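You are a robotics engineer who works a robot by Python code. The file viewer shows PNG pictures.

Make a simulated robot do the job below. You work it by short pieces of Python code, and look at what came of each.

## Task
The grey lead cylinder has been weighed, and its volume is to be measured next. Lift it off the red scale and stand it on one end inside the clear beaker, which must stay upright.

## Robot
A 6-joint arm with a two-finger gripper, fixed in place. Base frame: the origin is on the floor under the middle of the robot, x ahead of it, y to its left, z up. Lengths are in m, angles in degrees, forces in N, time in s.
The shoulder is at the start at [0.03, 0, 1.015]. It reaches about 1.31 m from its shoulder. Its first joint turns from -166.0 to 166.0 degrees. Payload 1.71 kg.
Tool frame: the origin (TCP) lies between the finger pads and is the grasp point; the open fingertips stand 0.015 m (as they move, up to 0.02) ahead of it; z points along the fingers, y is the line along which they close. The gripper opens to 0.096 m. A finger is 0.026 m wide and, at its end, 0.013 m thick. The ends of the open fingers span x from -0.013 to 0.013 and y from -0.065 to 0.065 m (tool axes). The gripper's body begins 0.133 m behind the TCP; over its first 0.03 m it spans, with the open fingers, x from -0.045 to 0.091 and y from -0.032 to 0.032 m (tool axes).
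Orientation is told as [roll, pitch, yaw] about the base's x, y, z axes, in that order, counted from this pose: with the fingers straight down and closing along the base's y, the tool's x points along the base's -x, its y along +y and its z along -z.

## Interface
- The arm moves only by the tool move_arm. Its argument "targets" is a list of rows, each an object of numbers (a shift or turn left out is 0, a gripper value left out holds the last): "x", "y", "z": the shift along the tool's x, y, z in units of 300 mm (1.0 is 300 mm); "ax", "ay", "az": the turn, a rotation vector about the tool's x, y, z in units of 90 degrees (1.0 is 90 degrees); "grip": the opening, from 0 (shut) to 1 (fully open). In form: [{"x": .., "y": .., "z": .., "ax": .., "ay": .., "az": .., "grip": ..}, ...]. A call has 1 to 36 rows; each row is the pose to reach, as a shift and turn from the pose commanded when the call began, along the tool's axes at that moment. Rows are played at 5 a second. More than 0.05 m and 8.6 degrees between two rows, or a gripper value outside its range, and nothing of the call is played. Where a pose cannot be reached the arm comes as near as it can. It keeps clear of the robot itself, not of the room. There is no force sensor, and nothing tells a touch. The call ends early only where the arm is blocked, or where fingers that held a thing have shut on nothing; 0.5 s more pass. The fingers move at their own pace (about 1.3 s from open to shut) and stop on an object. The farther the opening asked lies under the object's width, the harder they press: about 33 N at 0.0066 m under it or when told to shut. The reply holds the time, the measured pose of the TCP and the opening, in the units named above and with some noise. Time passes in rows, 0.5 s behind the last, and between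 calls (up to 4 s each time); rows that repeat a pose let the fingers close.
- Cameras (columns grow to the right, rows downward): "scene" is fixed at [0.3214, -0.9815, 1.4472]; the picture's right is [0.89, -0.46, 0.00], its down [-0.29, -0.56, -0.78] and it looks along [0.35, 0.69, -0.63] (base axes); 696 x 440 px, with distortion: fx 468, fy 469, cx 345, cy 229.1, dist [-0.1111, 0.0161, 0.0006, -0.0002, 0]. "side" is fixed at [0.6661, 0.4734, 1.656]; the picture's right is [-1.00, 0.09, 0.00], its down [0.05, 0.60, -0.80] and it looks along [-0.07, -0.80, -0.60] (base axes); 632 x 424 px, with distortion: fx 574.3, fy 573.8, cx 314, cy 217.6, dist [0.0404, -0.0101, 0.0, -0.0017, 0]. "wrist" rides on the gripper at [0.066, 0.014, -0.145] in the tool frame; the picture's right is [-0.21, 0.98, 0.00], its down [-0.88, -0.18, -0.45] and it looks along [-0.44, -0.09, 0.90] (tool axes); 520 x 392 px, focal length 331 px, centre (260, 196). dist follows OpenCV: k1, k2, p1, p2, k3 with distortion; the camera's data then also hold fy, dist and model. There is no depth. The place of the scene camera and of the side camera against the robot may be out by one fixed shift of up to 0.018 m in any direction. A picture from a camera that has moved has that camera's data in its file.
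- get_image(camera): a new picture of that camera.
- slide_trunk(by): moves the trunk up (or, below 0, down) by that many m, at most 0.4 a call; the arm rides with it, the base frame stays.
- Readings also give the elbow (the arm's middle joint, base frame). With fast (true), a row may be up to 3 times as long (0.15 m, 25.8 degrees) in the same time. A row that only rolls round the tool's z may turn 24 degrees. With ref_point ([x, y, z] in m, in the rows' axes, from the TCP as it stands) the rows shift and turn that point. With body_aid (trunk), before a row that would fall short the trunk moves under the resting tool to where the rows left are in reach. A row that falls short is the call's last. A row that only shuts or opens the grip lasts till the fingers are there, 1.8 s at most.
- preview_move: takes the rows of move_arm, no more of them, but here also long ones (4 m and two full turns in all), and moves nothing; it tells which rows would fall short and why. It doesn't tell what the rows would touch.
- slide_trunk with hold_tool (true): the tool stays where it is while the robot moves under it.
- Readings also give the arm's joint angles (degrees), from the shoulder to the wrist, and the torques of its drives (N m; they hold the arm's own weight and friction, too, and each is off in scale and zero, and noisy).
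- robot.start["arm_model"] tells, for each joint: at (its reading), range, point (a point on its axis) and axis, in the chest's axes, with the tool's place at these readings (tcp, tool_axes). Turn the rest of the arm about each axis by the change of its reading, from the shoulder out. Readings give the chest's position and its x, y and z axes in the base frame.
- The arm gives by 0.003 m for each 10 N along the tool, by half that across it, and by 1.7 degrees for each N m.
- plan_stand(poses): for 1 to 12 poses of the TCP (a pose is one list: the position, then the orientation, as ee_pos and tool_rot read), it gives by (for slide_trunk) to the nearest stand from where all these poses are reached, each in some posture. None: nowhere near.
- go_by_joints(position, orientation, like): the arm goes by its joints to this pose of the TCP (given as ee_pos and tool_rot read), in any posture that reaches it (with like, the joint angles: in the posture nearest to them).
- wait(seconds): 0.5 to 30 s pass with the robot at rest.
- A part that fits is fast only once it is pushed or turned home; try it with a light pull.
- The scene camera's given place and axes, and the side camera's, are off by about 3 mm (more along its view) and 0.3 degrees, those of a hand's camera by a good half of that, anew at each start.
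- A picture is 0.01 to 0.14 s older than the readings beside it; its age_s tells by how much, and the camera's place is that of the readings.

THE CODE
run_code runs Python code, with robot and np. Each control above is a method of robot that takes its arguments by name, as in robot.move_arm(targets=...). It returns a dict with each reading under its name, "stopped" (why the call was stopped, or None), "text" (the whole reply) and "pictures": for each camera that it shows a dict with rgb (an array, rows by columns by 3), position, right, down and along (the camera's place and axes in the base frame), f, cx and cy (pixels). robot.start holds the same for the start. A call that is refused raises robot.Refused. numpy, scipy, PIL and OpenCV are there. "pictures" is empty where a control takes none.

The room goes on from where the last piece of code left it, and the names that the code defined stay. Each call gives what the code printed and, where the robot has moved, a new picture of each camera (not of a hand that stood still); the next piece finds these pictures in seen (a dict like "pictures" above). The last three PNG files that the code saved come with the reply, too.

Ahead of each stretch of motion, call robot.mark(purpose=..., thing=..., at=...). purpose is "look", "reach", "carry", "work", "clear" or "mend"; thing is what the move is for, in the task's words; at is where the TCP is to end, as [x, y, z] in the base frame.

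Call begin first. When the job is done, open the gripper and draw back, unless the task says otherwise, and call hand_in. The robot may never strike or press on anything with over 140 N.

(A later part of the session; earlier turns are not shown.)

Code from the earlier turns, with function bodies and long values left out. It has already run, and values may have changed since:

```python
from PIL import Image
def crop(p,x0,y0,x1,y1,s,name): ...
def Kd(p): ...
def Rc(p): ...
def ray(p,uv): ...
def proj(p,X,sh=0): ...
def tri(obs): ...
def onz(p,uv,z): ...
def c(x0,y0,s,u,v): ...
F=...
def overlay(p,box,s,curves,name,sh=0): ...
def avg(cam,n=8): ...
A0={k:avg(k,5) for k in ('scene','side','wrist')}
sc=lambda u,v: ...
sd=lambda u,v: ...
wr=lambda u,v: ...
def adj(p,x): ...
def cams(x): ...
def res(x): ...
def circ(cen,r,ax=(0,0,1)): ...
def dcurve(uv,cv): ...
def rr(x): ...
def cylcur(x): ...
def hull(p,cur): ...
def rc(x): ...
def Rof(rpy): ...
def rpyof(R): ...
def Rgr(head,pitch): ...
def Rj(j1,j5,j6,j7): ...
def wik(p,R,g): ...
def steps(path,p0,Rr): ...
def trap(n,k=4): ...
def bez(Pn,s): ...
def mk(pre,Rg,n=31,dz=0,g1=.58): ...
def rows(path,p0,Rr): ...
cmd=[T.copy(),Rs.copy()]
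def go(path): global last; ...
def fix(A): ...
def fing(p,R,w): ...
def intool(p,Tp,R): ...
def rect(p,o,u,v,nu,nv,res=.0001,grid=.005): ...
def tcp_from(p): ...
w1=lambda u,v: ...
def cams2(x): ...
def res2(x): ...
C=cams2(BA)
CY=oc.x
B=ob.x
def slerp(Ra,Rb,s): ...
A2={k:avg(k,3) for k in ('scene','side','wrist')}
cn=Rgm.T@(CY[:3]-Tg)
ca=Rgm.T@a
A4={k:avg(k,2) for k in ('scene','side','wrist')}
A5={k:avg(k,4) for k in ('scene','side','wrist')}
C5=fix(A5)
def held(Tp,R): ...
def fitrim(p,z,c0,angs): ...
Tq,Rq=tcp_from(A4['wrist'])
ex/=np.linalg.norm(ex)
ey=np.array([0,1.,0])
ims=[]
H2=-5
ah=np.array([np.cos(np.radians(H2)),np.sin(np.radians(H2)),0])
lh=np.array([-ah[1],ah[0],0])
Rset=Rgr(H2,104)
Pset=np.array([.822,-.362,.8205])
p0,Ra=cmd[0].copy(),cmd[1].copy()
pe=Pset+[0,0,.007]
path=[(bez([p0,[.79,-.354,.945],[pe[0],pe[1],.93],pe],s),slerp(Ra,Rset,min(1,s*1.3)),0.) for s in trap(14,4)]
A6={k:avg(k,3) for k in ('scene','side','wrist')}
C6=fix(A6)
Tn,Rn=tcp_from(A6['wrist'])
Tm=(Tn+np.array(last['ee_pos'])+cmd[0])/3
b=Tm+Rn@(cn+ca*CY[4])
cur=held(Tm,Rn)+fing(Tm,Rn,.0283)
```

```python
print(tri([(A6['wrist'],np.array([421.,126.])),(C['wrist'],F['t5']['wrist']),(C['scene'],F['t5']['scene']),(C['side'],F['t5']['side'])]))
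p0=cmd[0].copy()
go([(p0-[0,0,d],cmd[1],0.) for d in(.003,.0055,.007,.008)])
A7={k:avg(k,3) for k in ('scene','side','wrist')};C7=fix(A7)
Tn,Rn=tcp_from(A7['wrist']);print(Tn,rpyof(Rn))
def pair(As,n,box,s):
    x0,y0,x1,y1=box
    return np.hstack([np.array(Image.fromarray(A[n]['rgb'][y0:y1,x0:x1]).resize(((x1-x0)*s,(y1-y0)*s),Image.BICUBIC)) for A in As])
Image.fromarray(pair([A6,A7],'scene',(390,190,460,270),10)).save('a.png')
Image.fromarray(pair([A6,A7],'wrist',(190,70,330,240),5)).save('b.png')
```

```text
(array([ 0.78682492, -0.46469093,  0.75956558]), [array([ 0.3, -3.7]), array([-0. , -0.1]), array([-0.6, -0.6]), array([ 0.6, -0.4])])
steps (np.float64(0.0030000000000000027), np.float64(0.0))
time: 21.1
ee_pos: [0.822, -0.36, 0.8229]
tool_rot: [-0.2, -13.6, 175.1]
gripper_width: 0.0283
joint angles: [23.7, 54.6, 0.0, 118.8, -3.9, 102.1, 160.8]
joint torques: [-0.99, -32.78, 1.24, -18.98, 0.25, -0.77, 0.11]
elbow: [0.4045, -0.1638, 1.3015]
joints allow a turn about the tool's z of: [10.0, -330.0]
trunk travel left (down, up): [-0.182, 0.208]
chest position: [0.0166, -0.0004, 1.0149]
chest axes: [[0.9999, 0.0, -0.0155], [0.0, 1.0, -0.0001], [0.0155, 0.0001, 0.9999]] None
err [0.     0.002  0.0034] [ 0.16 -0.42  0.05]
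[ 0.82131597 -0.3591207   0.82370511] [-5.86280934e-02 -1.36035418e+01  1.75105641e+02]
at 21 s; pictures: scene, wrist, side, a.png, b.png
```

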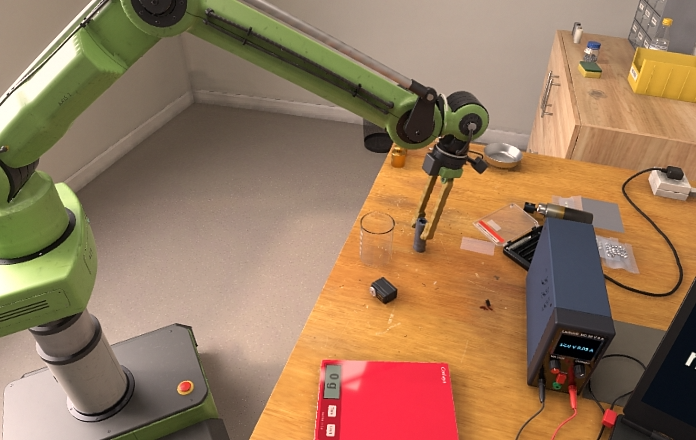

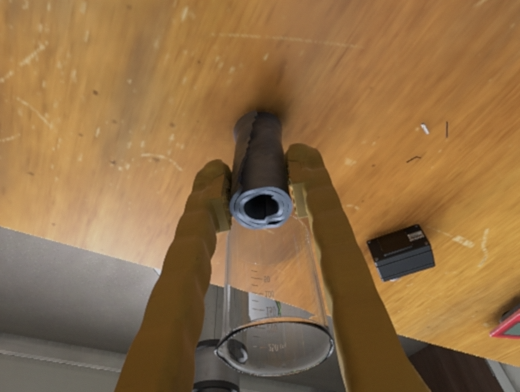

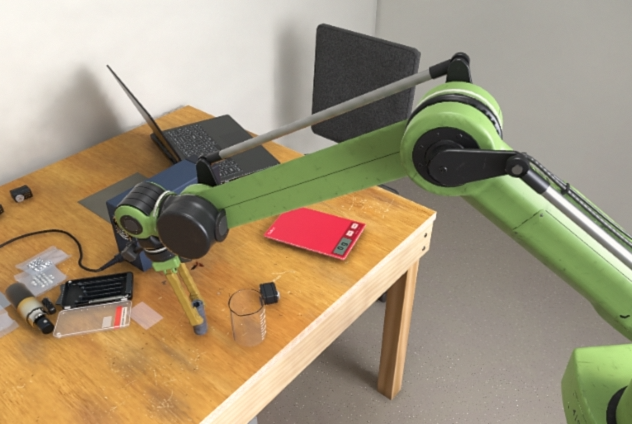

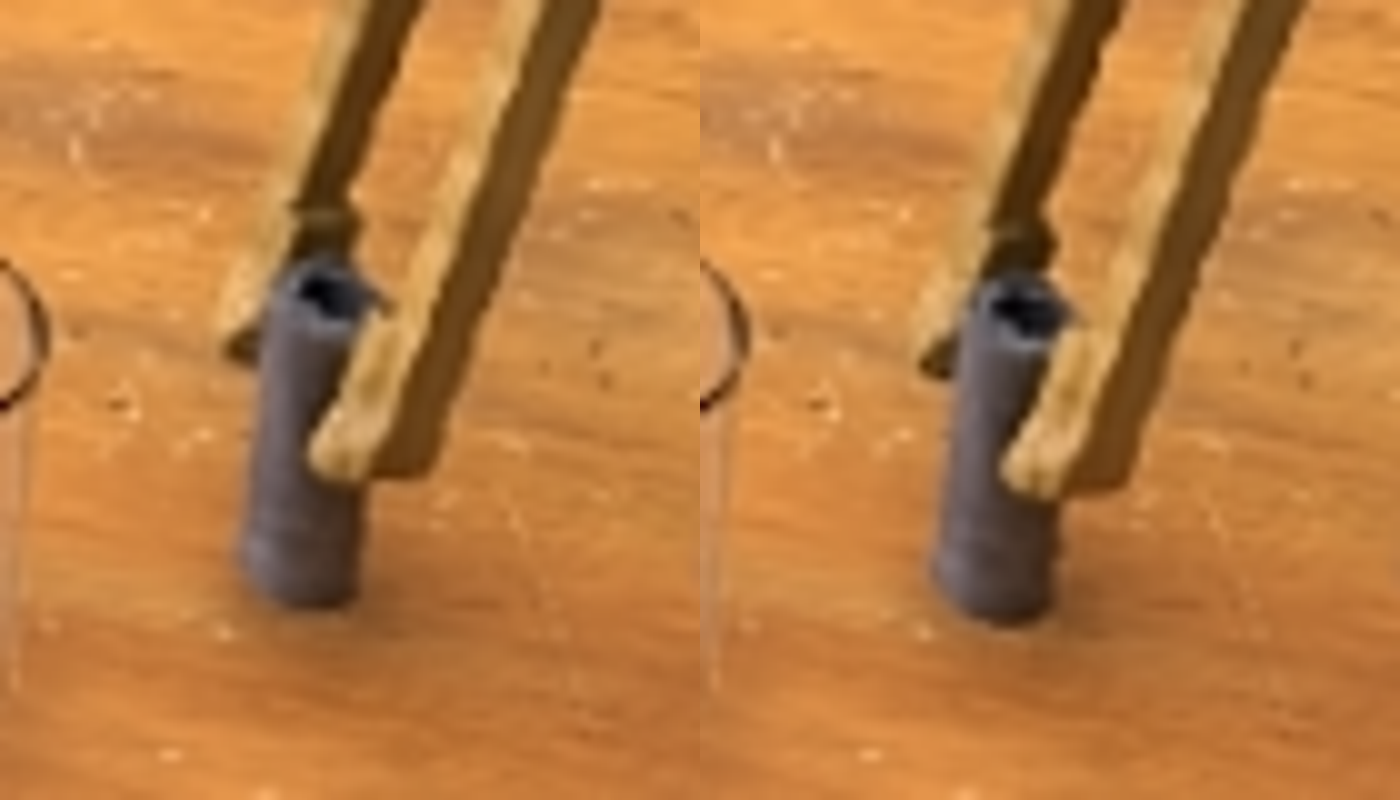

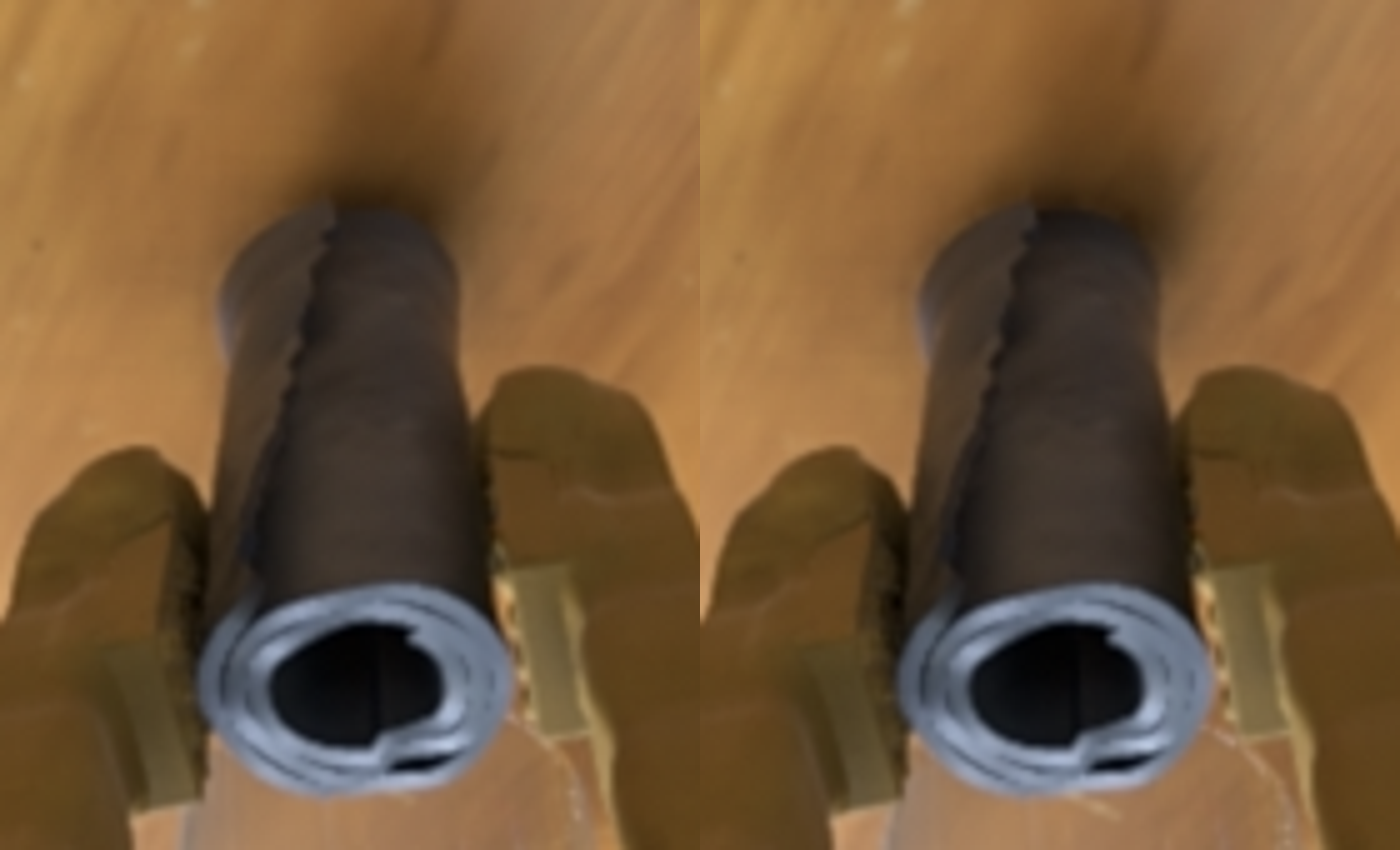

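```python
p1=cmd[0]+[0,.001,.003]
robot.mark(purpose='clear',thing='grey lead cylinder',at=[float(v) for v in p1])
go([(p1,cmd[1],.26),(p1,cmd[1],.36),(p1,cmd[1],.50)])
A8={k:avg(k,3) for k in ('scene','side','wrist')};C8=fix(A8)
Tn,Rn=tcp_from(A8['wrist']);print(Tn,rpyof(Rn))
Image.fromarray(pair([A7,A8],'scene',(390,190,460,270),10)).save('a.png')
Image.fromarray(pair([A7,A8],'wrist',(190,70,330,240),5)).save('b.png')
Image.fromarray(pair([A7,A8],'side',(160,270,230,350),10)).save('c.png')
```

```text
steps (np.float64(0.003162277660168382), np.float64(0.0))
time: 22.6
ee_pos: [0.821, -0.3609, 0.8223]
tool_rot: [-0.2, -13.7, 175.0]
gripper_width: 0.0477
joint angles: [23.7, 54.6, 0.0, 118.9, -4.0, 102.3, 160.8]
joint torques: [-0.82, -35.03, 1.23, -21.34, -0.09, 0.19, 0.19]
elbow: [0.4015, -0.1629, 1.3039]
joints allow a turn about the tool's z of: [10.0, -330.0]
trunk travel left (down, up): [-0.182, 0.208]
chest position: [0.0169, -0.0005, 1.0147]
chest axes: [[0.9999, 0.0, -0.0159], [0.0, 1.0, 0.0], [0.0159, 0.0, 0.9999]] None
err [-0.001   0.0001 -0.0002] [ 0.17 -0.32 -0.05]
[ 0.82015592 -0.36031224  0.82240756] [-1.86504023e-02 -1.37270114e+01  1.75054806e+02]
at 23 s; pictures: scene, wrist, side, a.png, b.png, c.png
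```

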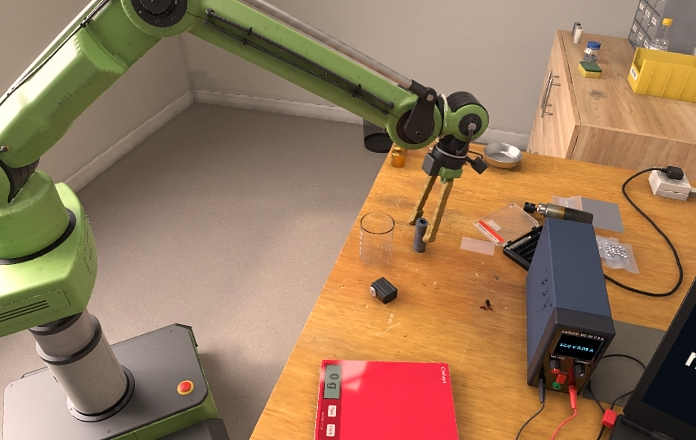

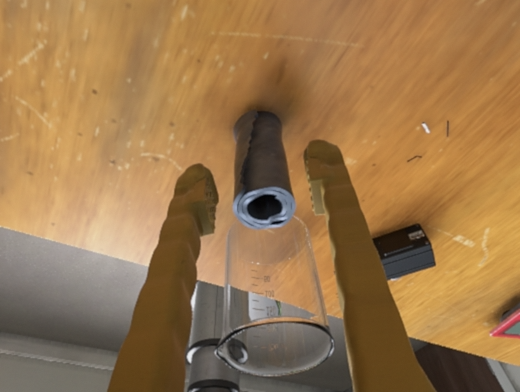

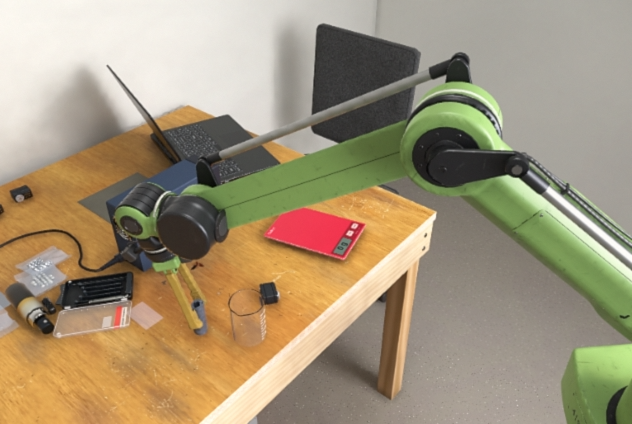

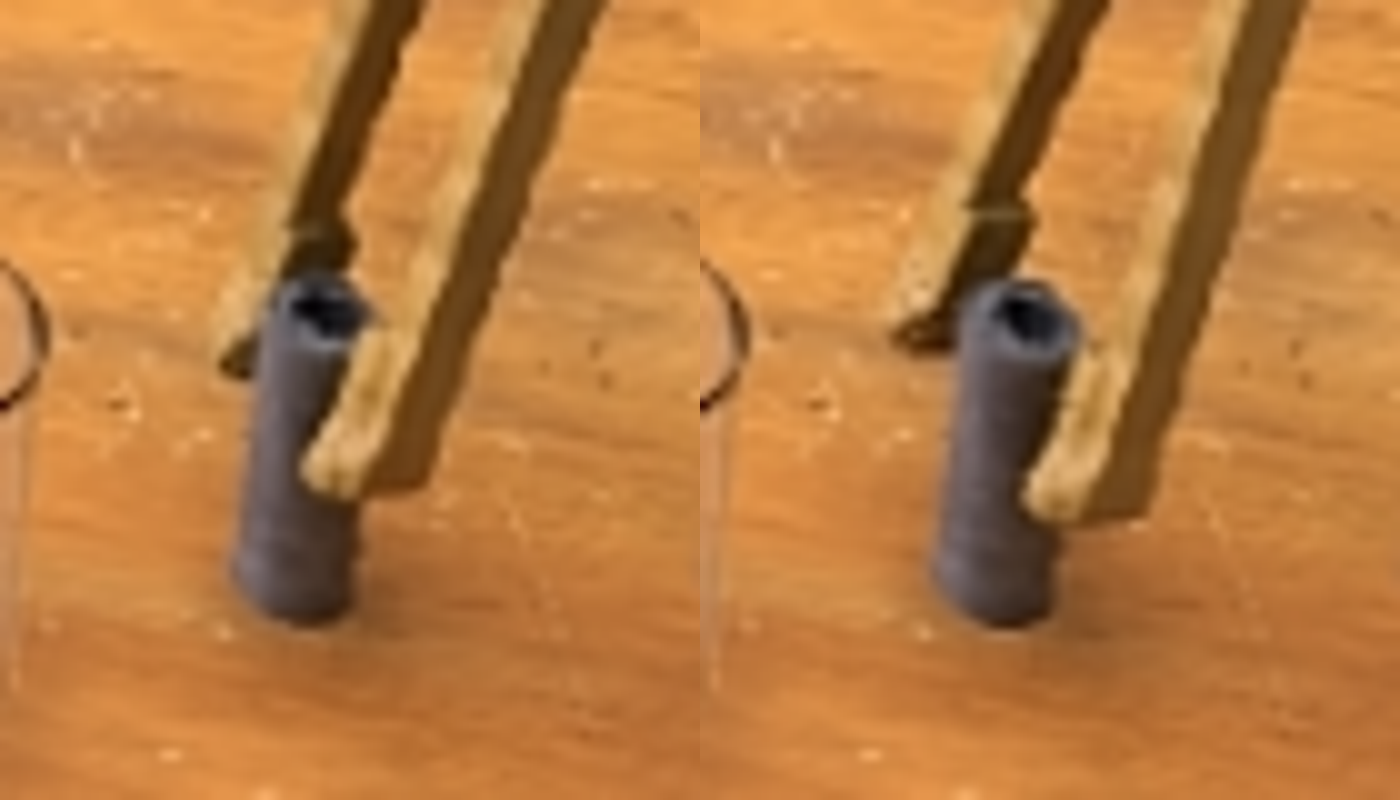

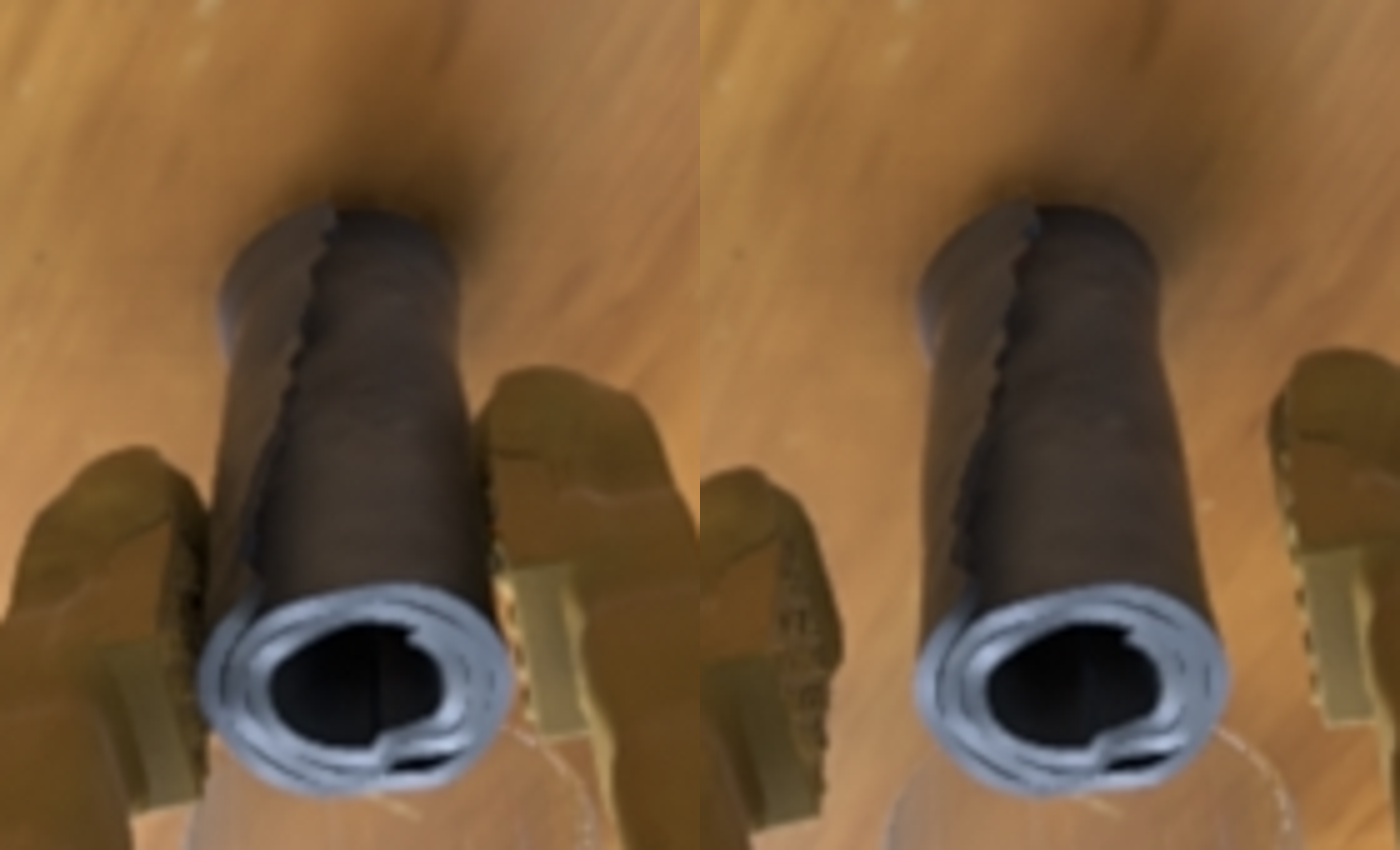

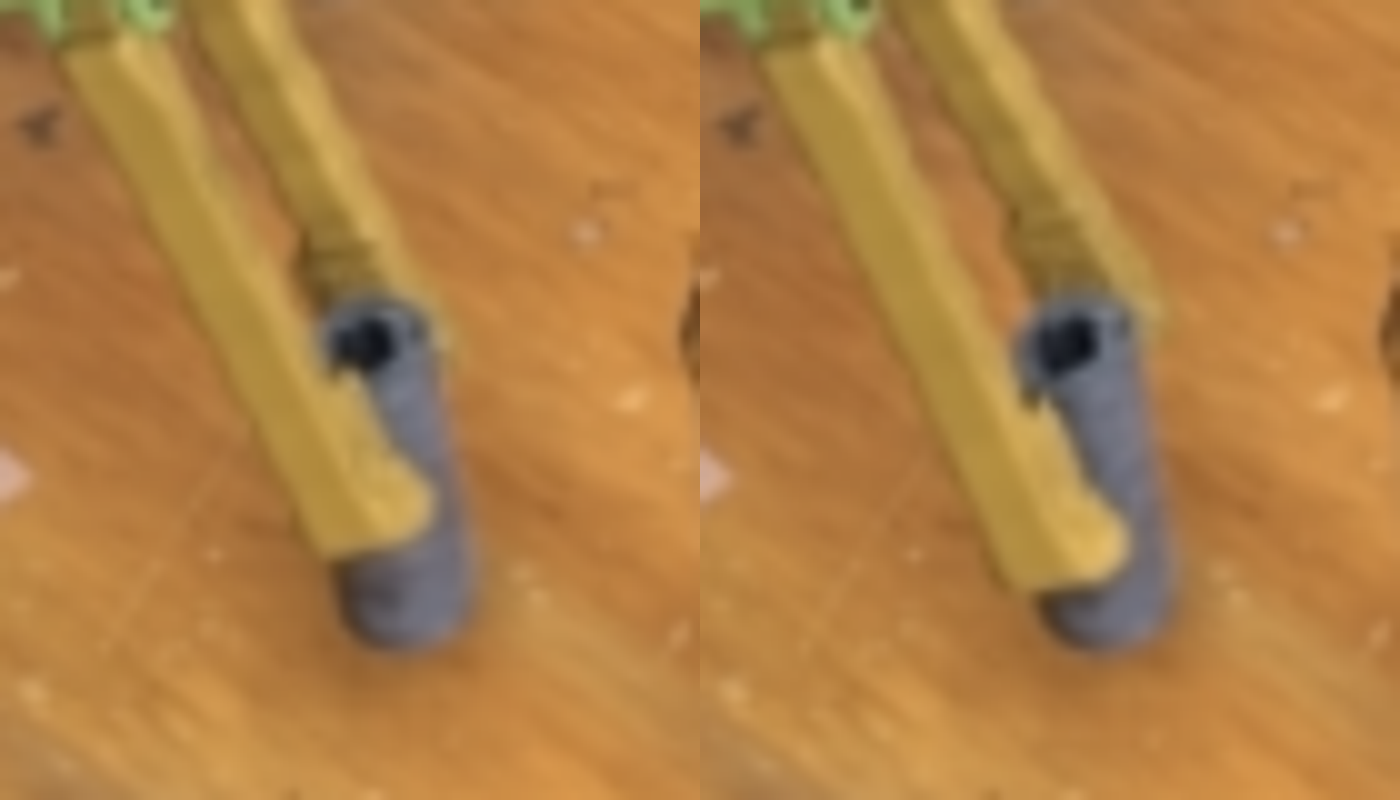

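```python
obs=[(C8['scene'],c(390,190,10,323,320)),(C8['side'],c(160,270,10,375,342)),(A8['wrist'],c(190,70,5,371,690))]
top,e=tri(obs);print(top,e,tri(obs[:2]));print('model',Tn+Rn@cn)
ims=[rect(C8[n],top+ah*.02+lh*.02,-lh,-ah,480,480,res=.04/480) for n in ('scene','side','wrist')]
Image.fromarray(np.hstack(ims)).save('a.png')
print(onz(A8['wrist'],obs[2][1],top[2])-Tn)
```

```text
[ 0.81771978 -0.36007651  0.83306324] [array([-0.2, -0. ]), array([ 0.2, -0.5]), array([-1.5, -1.8])] (array([ 0.81839703, -0.35961404,  0.83234578]), [array([-0.1,  0. ]), array([-0.1, -0. ])])
model [ 0.81508597 -0.35987659  0.83318191]
[-0.0037548  -0.00010647  0.01065568]
at 23 s; pictures: a.png
```

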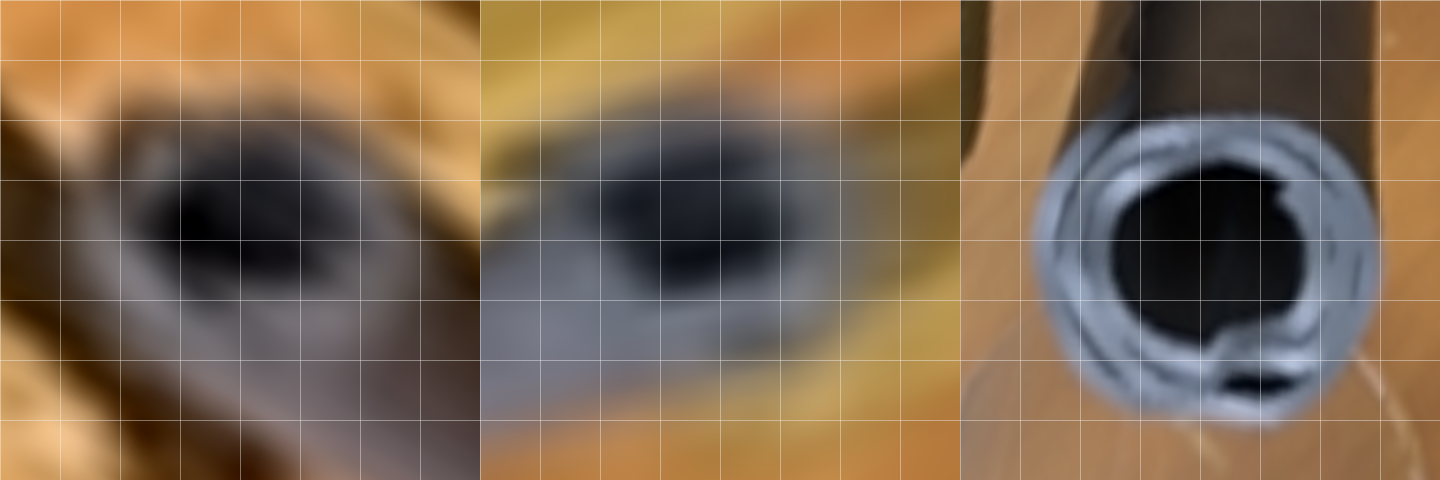

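```python
H3=83;Pg=np.array([.818,-.3606,.828]);p0=cmd[0].copy();path=[]
for s in trap(13,3):
    u=min(1,s*1.6)
    path.append((p0+(Pg-p0)*u,Rgr(H2+(H3-H2)*s,104-14*min(1,s*1.15)),.5 if s<.85 else .42))
print(robot.preview_move(targets=rows(path,*cmd))['text'])
robot.mark(purpose='reach',thing='grey lead cylinder',at=[float(v) for v in Pg])
go(path)
A9={k:avg(k,3) for k in ('scene','side','wrist')};C9=fix(A9)
Tn,Rn=tcp_from(A9['wrist']);print(Tn,rpyof(Rn))
ah=np.array([np.cos(np.radians(H3)),np.sin(np.radians(H3)),0]);lh=np.array([-ah[1],ah[0],0])
Image.fromarray(rect(A9['wrist'],np.r_[Tn[:2],.833]+ah*.03+lh*.04,-lh,-ah,800,600)).save('a.png')
Image.fromarray(np.hstack([pair([A9],'scene',(390,190,460,270),10),pair([A9],'side',(160,270,230,350),10)])).save('b.png')
```

```text
every row is in reach
steps (np.float64(0.0009909074228510234), np.float64(8.132573387951707))
time: 25.7
ee_pos: [0.8171, -0.3607, 0.8284]
tool_rot: [0.1, -0.1, -96.6]
gripper_width: 0.0402
joint angles: [25.0, 47.4, 0.0, 124.2, 0.3, 89.0, 71.7]
joint torques: [-0.81, -33.18, 1.44, -21.42, 0.07, 0.04, 0.3]
elbow: [0.361, -0.1542, 1.3528]
joints allow a turn about the tool's z of: [100.0, -240.0]
trunk travel left (down, up): [-0.182, 0.208]
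chest position: [0.0169, -0.0007, 1.0147]
chest axes: [[0.9999, 0.0, -0.0159], [0.0, 1.0, 0.0002], [0.0159, -0.0002, 0.9999]] None
err [-0.0009 -0.0001  0.0004] [-0.11 -0.09  0.4 ]
[ 0.81615661 -0.36061595  0.83042358] [  0.17180008  -0.14277002 -96.72535655]
at 26 s; pictures: scene, wrist, side, a.png, b.png
```

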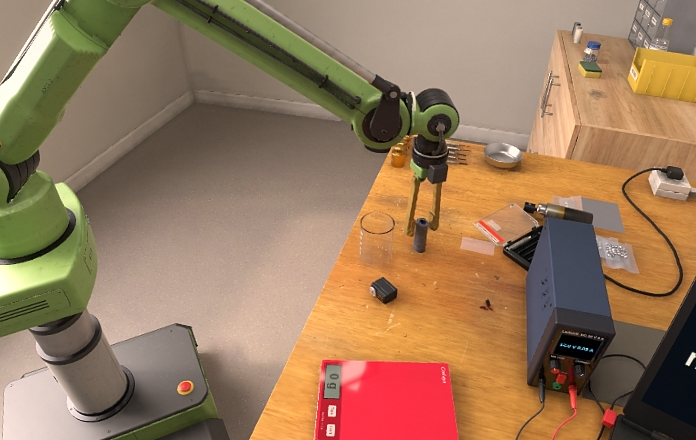

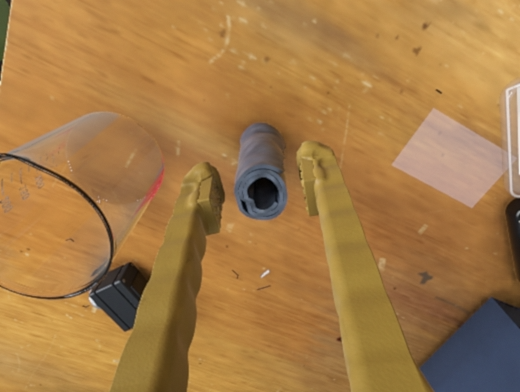

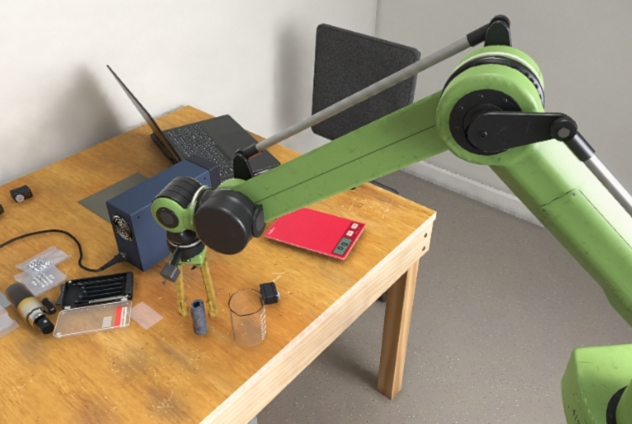

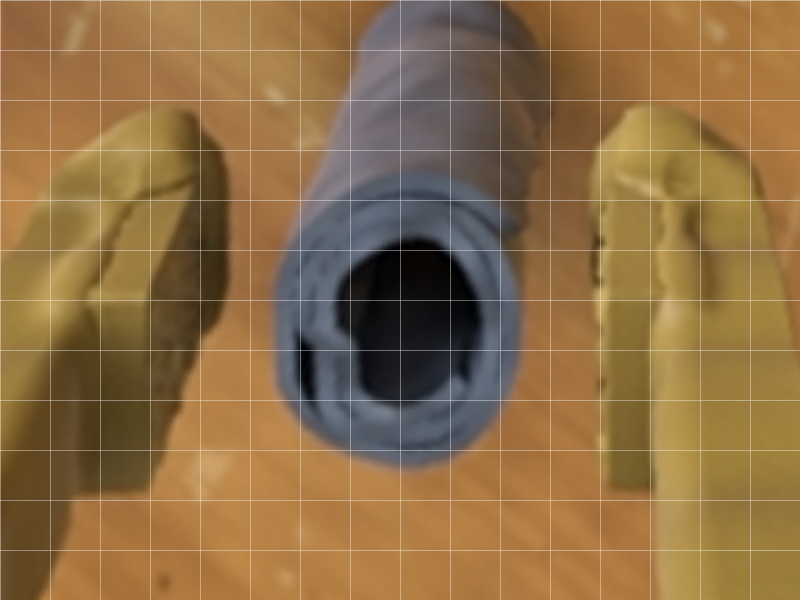

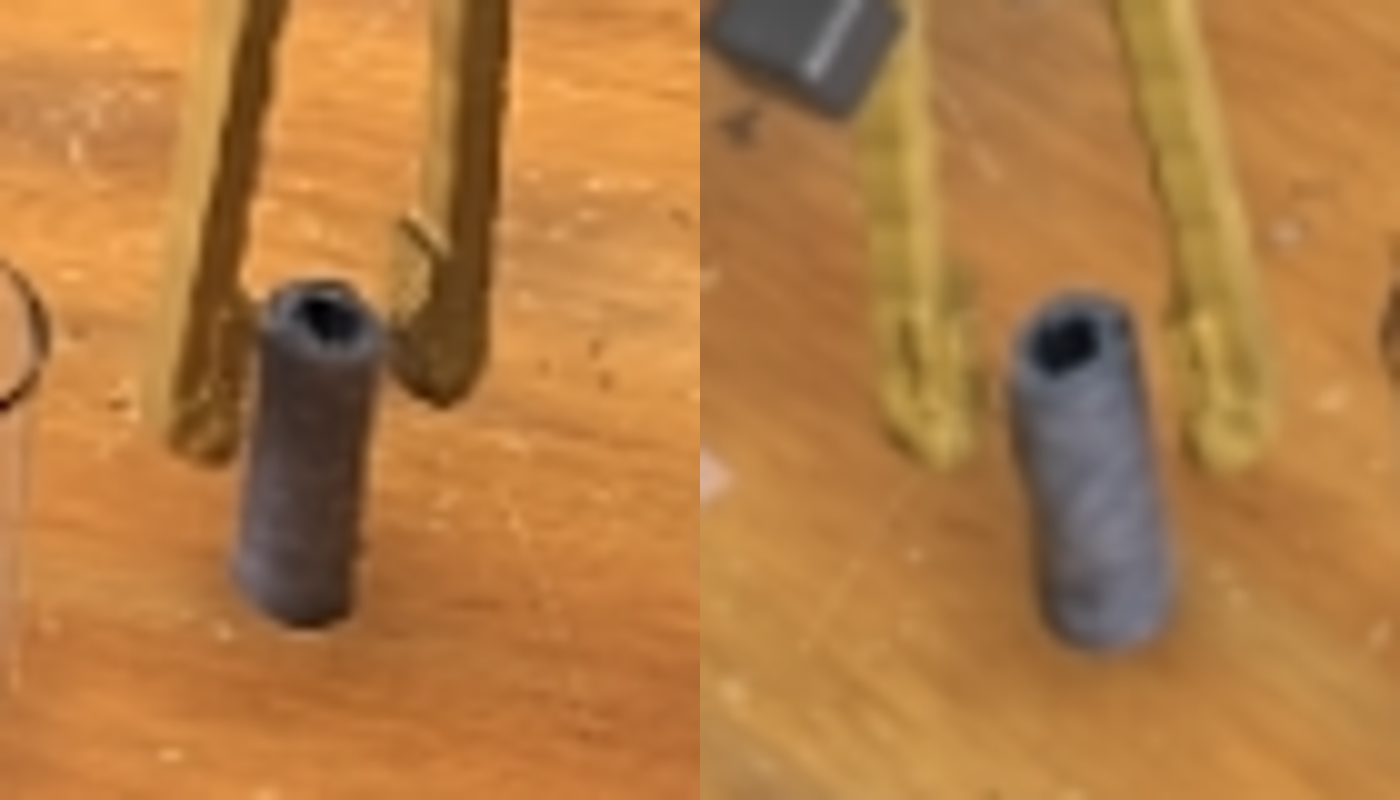

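```python
go([(cmd[0],cmd[1],.17)])
A10={k:avg(k,3) for k in ('scene','side','wrist')};C10=fix(A10)
Tn,Rn=tcp_from(A10['wrist']);print(Tn,rpyof(Rn))
Image.fromarray(rect(intool(A10['wrist'],Tn,Rn),[.008,-.05,.035],[0,1,0],[0,0,-1],1000,800)).save('a.png')
for A in (A9,A10):
    x,e,ed=fitrim(A['wrist'],.8512,B[:2],list(range(-100,90,10)));print(x,e,ed,x[:2]-tcp_from(A['wrist'])[0][:2])
for A in (A6,A7,A8):
    x,e,ed=fitrim(A['wrist'],.8512,B[:2]-[.003,0],list(range(-230,50,15)));print(x,e,ed,x[:2]-tcp_from(A['wrist'])[0][:2])
crop(A10['wrist'],0,100,200,310,5,'b.png')
```

```text
steps (np.float64(0.0), np.float64(0.0))
time: 26.6
ee_pos: [0.8172, -0.359, 0.8293]
tool_rot: [0.0, -0.1, -96.6]
gripper_width: 0.0272
joint angles: [25.0, 47.4, 0.0, 124.2, 0.2, 89.1, 71.8]
joint torques: [-0.65, -32.85, 1.62, -22.09, 0.02, 0.02, 0.2]
elbow: [0.361, -0.1542, 1.3528]
joints allow a turn about the tool's z of: [100.0, -240.0]
trunk travel left (down, up): [-0.182, 0.208]
chest position: [0.0169, -0.0005, 1.0147]
chest axes: [[0.9999, 0.0, -0.0158], [0.0, 1.0, 0.0], [0.0158, 0.0, 0.9999]] None
err [-0.0008  0.0016  0.0013] [-0.1   0.01  0.4 ]
[ 0.81623367 -0.35887438  0.82925285] [ 2.63713201e-02 -1.37905981e-01 -9.66886398e+01]
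[ 0.71461737 -0.34083098  0.03580029] [ 0.7 -0.5 -0.7  1.9 -0.1  0.1 -0.  -0.1  0.1  0.3  0.2  0.  -0.2 -0.3
 -0.3  0.   1.3  2.2 -5.8] [0.0348  0.03635] [-0.10153924  0.01978498]
[ 0.71579965 -0.33966788  0.03549074] [ 0.6 -0.5 -0.4  1.8 -0.2  0.  -0.  -0.1 -0.1  0.3  0.2  0.  -0.2 -0.3
 -0.3 -0.   1.4  2.3 -5.5] [0.03435 0.0362 ] [-0.10043402  0.0192065 ]
[ 0.71138913 -0.33616383  0.0371664 ] [-1.1  0.1  1.   1.4  0.2 -0.1 -1.  -1.6  0.1 -2.  -0.1  0.6  1.5  0.6
  0.  -0.3 -0.1  0.2 -0.5] [0.03565 0.03695] [-0.10968865  0.02434996]
[ 0.71353346 -0.3454931   0.03293649] [-2.6 -3.3 -3.7  4.9  3.3  0.2 -3.2  4.4  1.1 -0.7 -0.1  3.5 -2.9 -2.5
 -1.6 -0.1  2.1  5.2  7.7] [0.03345 0.0328 ] [-0.10778251  0.0136276 ]
[ 0.71225123 -0.33748949  0.03689791] [-1.3 -0.2  0.8  1.   0.5  0.  -0.9 -1.8  0.4 -2.2 -0.5  0.5  1.5  0.4
 -0.3 -0.4  0.   0.5 -0.1] [0.0355  0.03705] [-0.1079047   0.02282275]
at 27 s; pictures: scene, wrist, side, a.png, b.png
```

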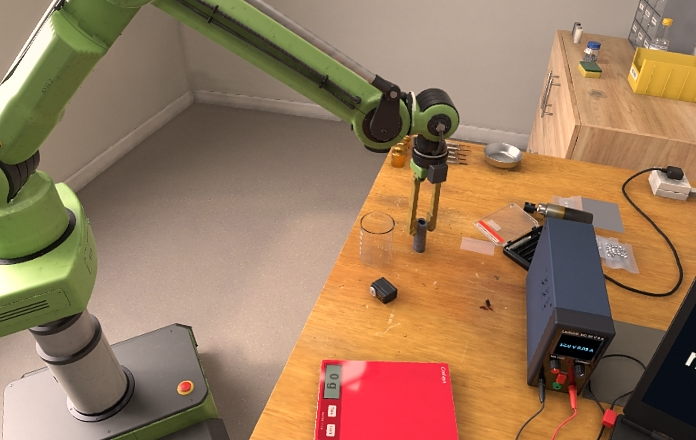

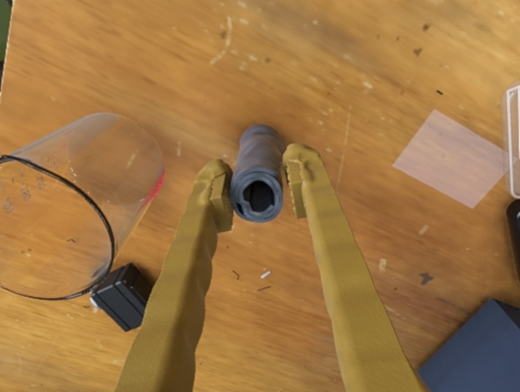

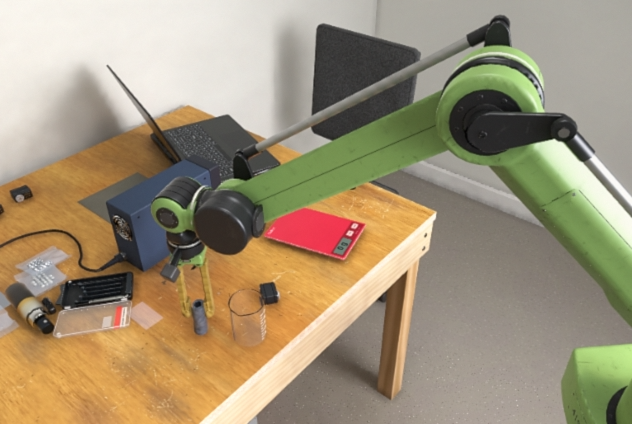

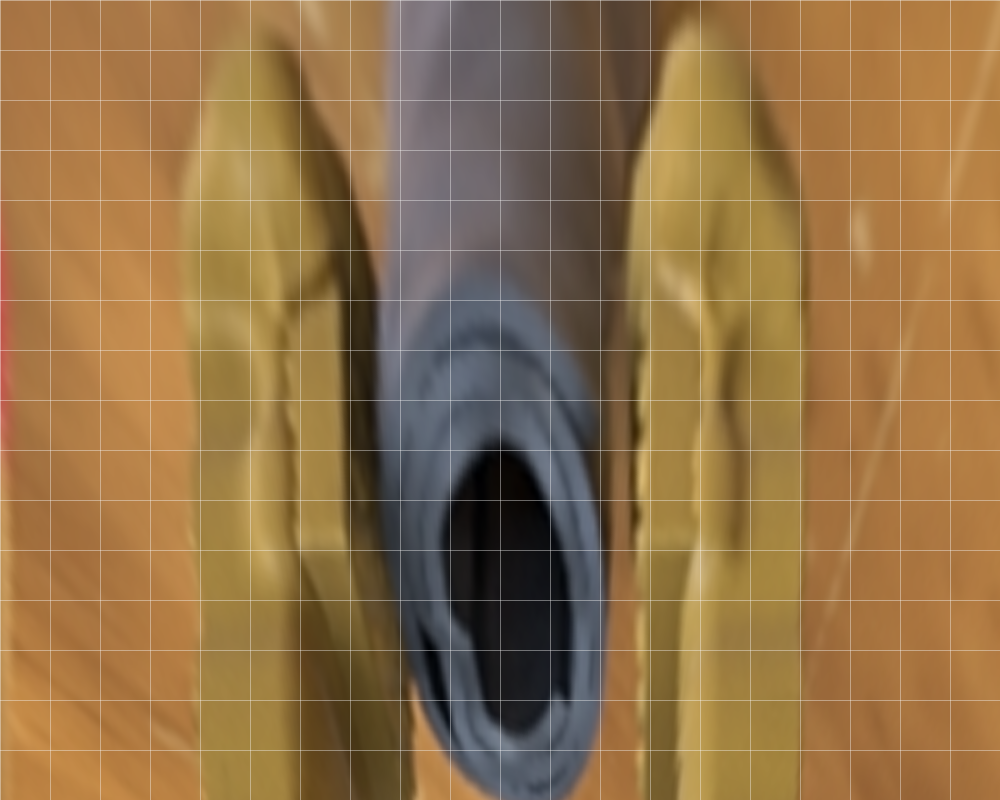

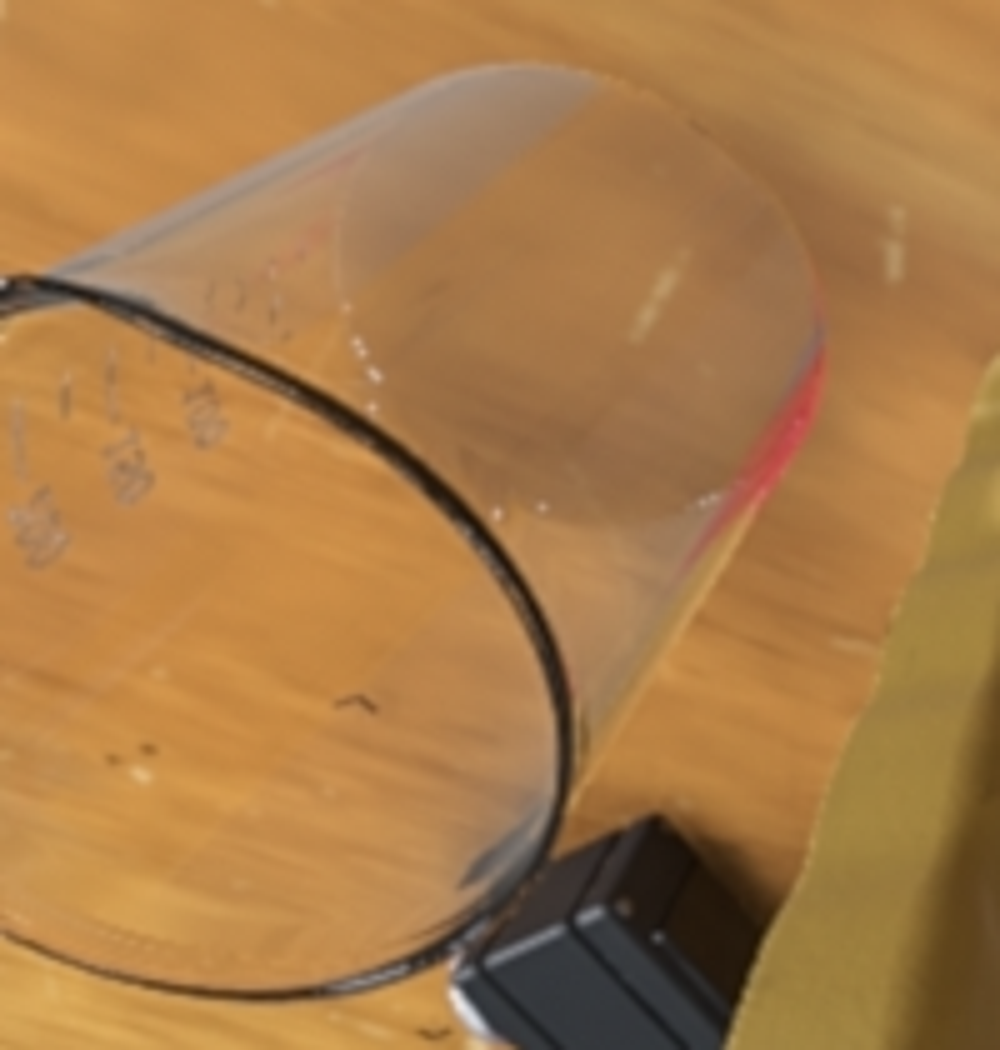

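```python
Bc=np.array([.7180,-.3385])
ims=[]
for A in (A8,A10):
    p=A['wrist'];v=np.r_[Bc,0]-p['position'];v[2]=0;D=np.linalg.norm(v);v/=D;u=np.array([v[1],-v[0],0]);print(D,p['position'])
    ims.append(rect(p,np.r_[Bc,.875]-u*.045,u,[0,0,-1],900,1400,res=.0001,grid=.01))
Image.fromarray(ims[0]).save('a.png');Image.fromarray(ims[1]).save('b.png')
crop(A8['wrist'],200,200,350,385,7,'c.png')
```

```text
0.2039688701738577 [ 0.9171 -0.3828  0.9476]
0.12759016419771552 [ 0.8378 -0.2946  0.9741]
at 27 s; pictures: a.png, b.png, c.png
```

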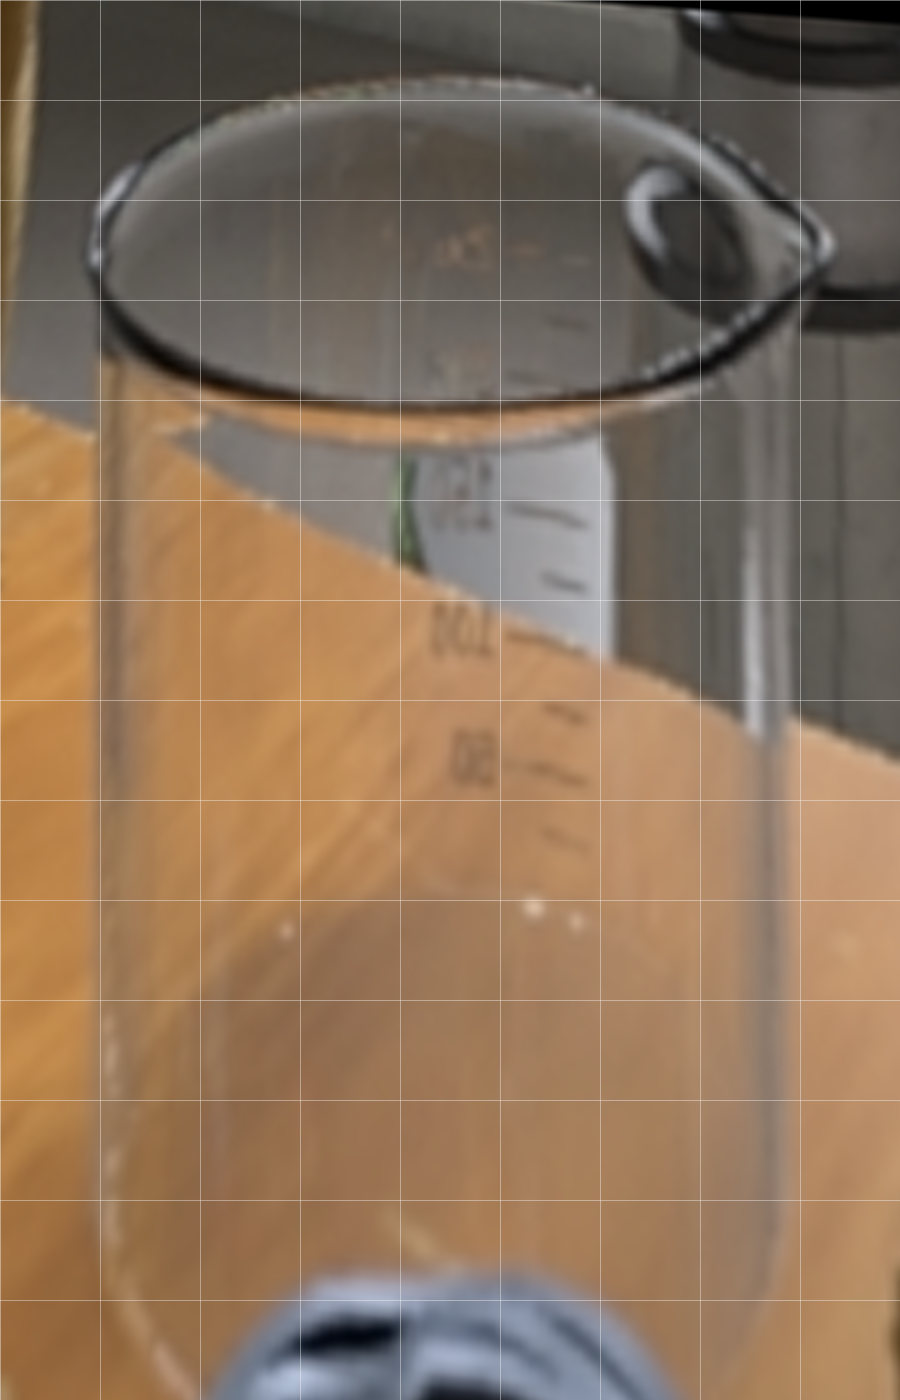

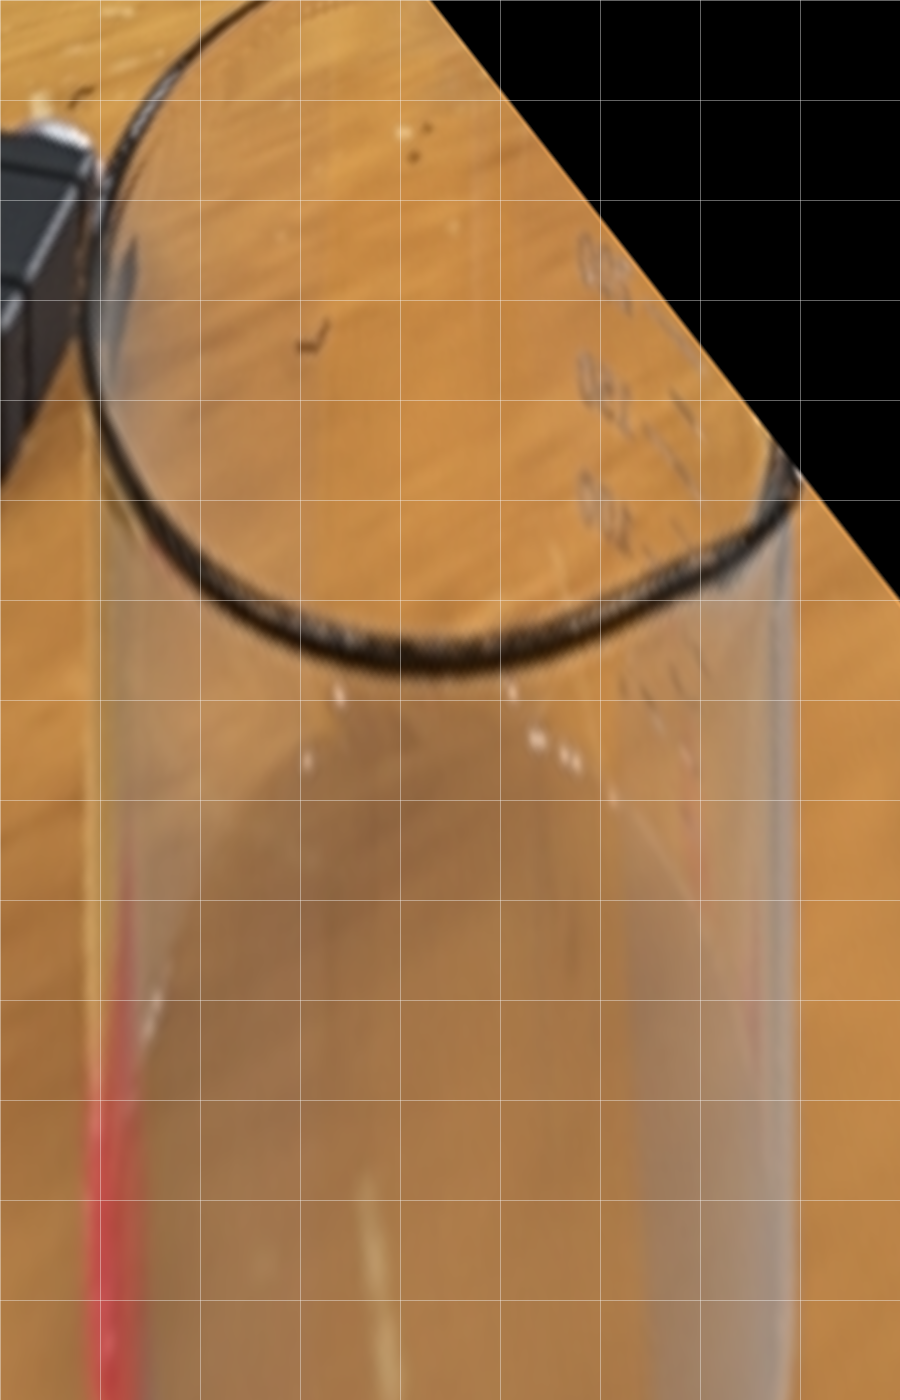

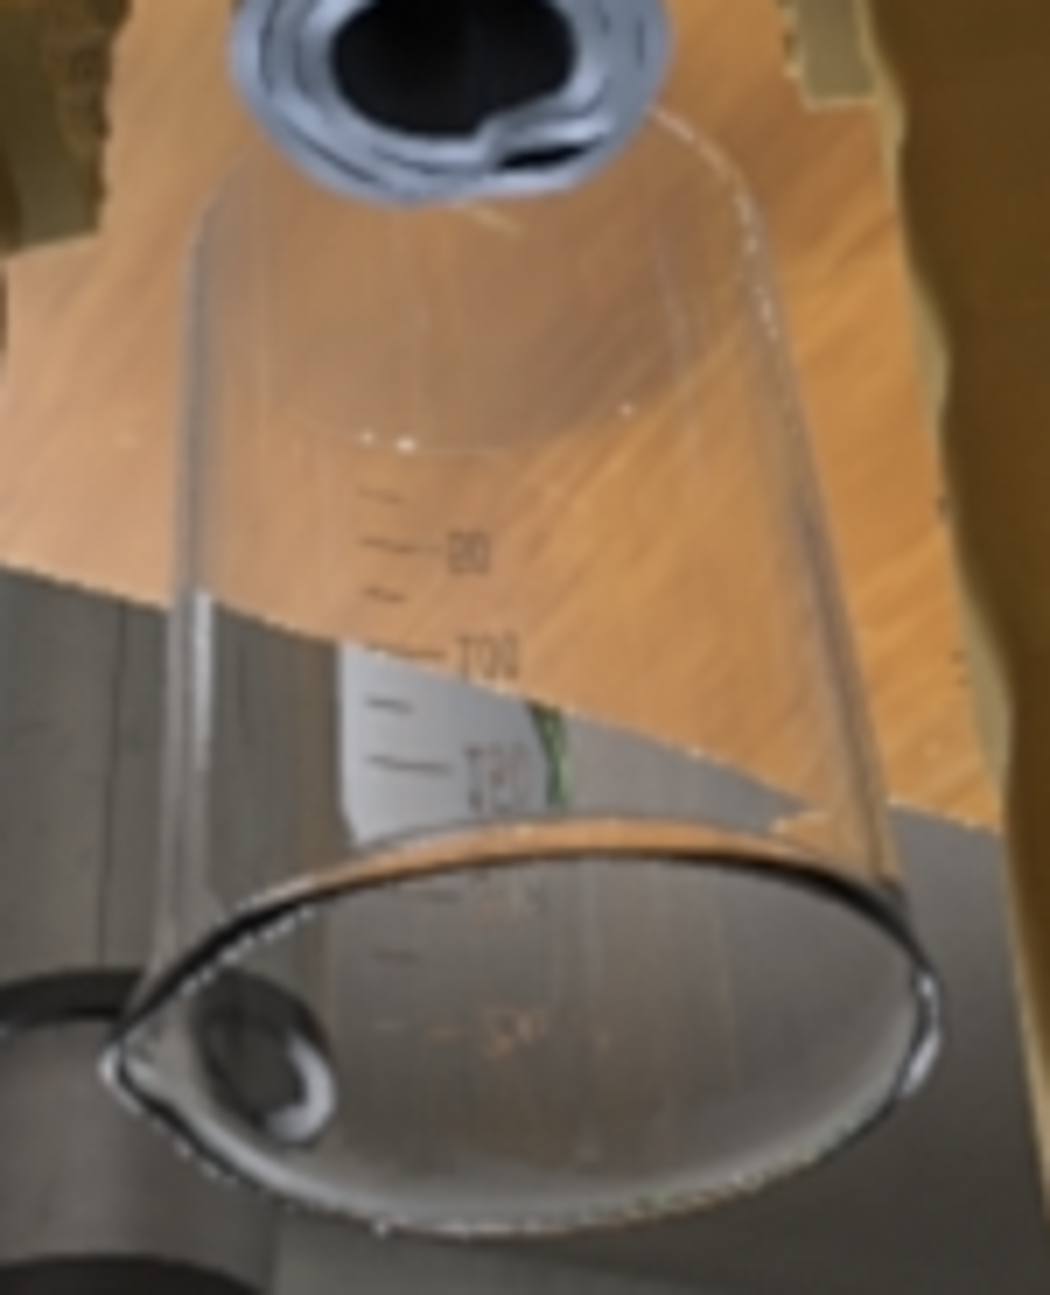

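```python
robot.mark(purpose='look',thing='grey lead cylinder',at=[float(v) for v in cmd[0]])
go([(cmd[0],cmd[1],.0275/.096)])
A11={k:avg(k,3) for k in ('scene','side','wrist')};C11=fix(A11)
Image.fromarray(np.vstack([pair([A],'wrist',(180,120,340,230),6) for A in (A10,A11)])).save('a.png')
Image.fromarray(pair([A10,A11],'side',(170,280,225,340),12)).save('b.png')
```

```text
steps (np.float64(0.0), np.float64(0.0))
time: 27.6
ee_pos: [0.8173, -0.3594, 0.8293]
tool_rot: [0.1, 0.0, -96.6]
gripper_width: 0.0272
joint angles: [25.0, 47.4, 0.0, 124.2, 0.4, 89.0, 71.7]
joint torques: [-0.33, -33.5, 0.52, -21.19, 0.03, -0.07, 0.3]
elbow: [0.3612, -0.1538, 1.3527]
joints allow a turn about the tool's z of: [100.0, -240.0]
trunk travel left (down, up): [-0.182, 0.208]
chest position: [0.017, -0.0005, 1.0147]
chest axes: [[0.9999, 0.0, -0.016], [0.0, 1.0, 0.0001], [0.016, -0.0001, 0.9999]] None
err [-0.0007  0.0012  0.0013] [-0.01 -0.1   0.4 ]
at 28 s; pictures: scene, wrist, side, a.png, b.png
```

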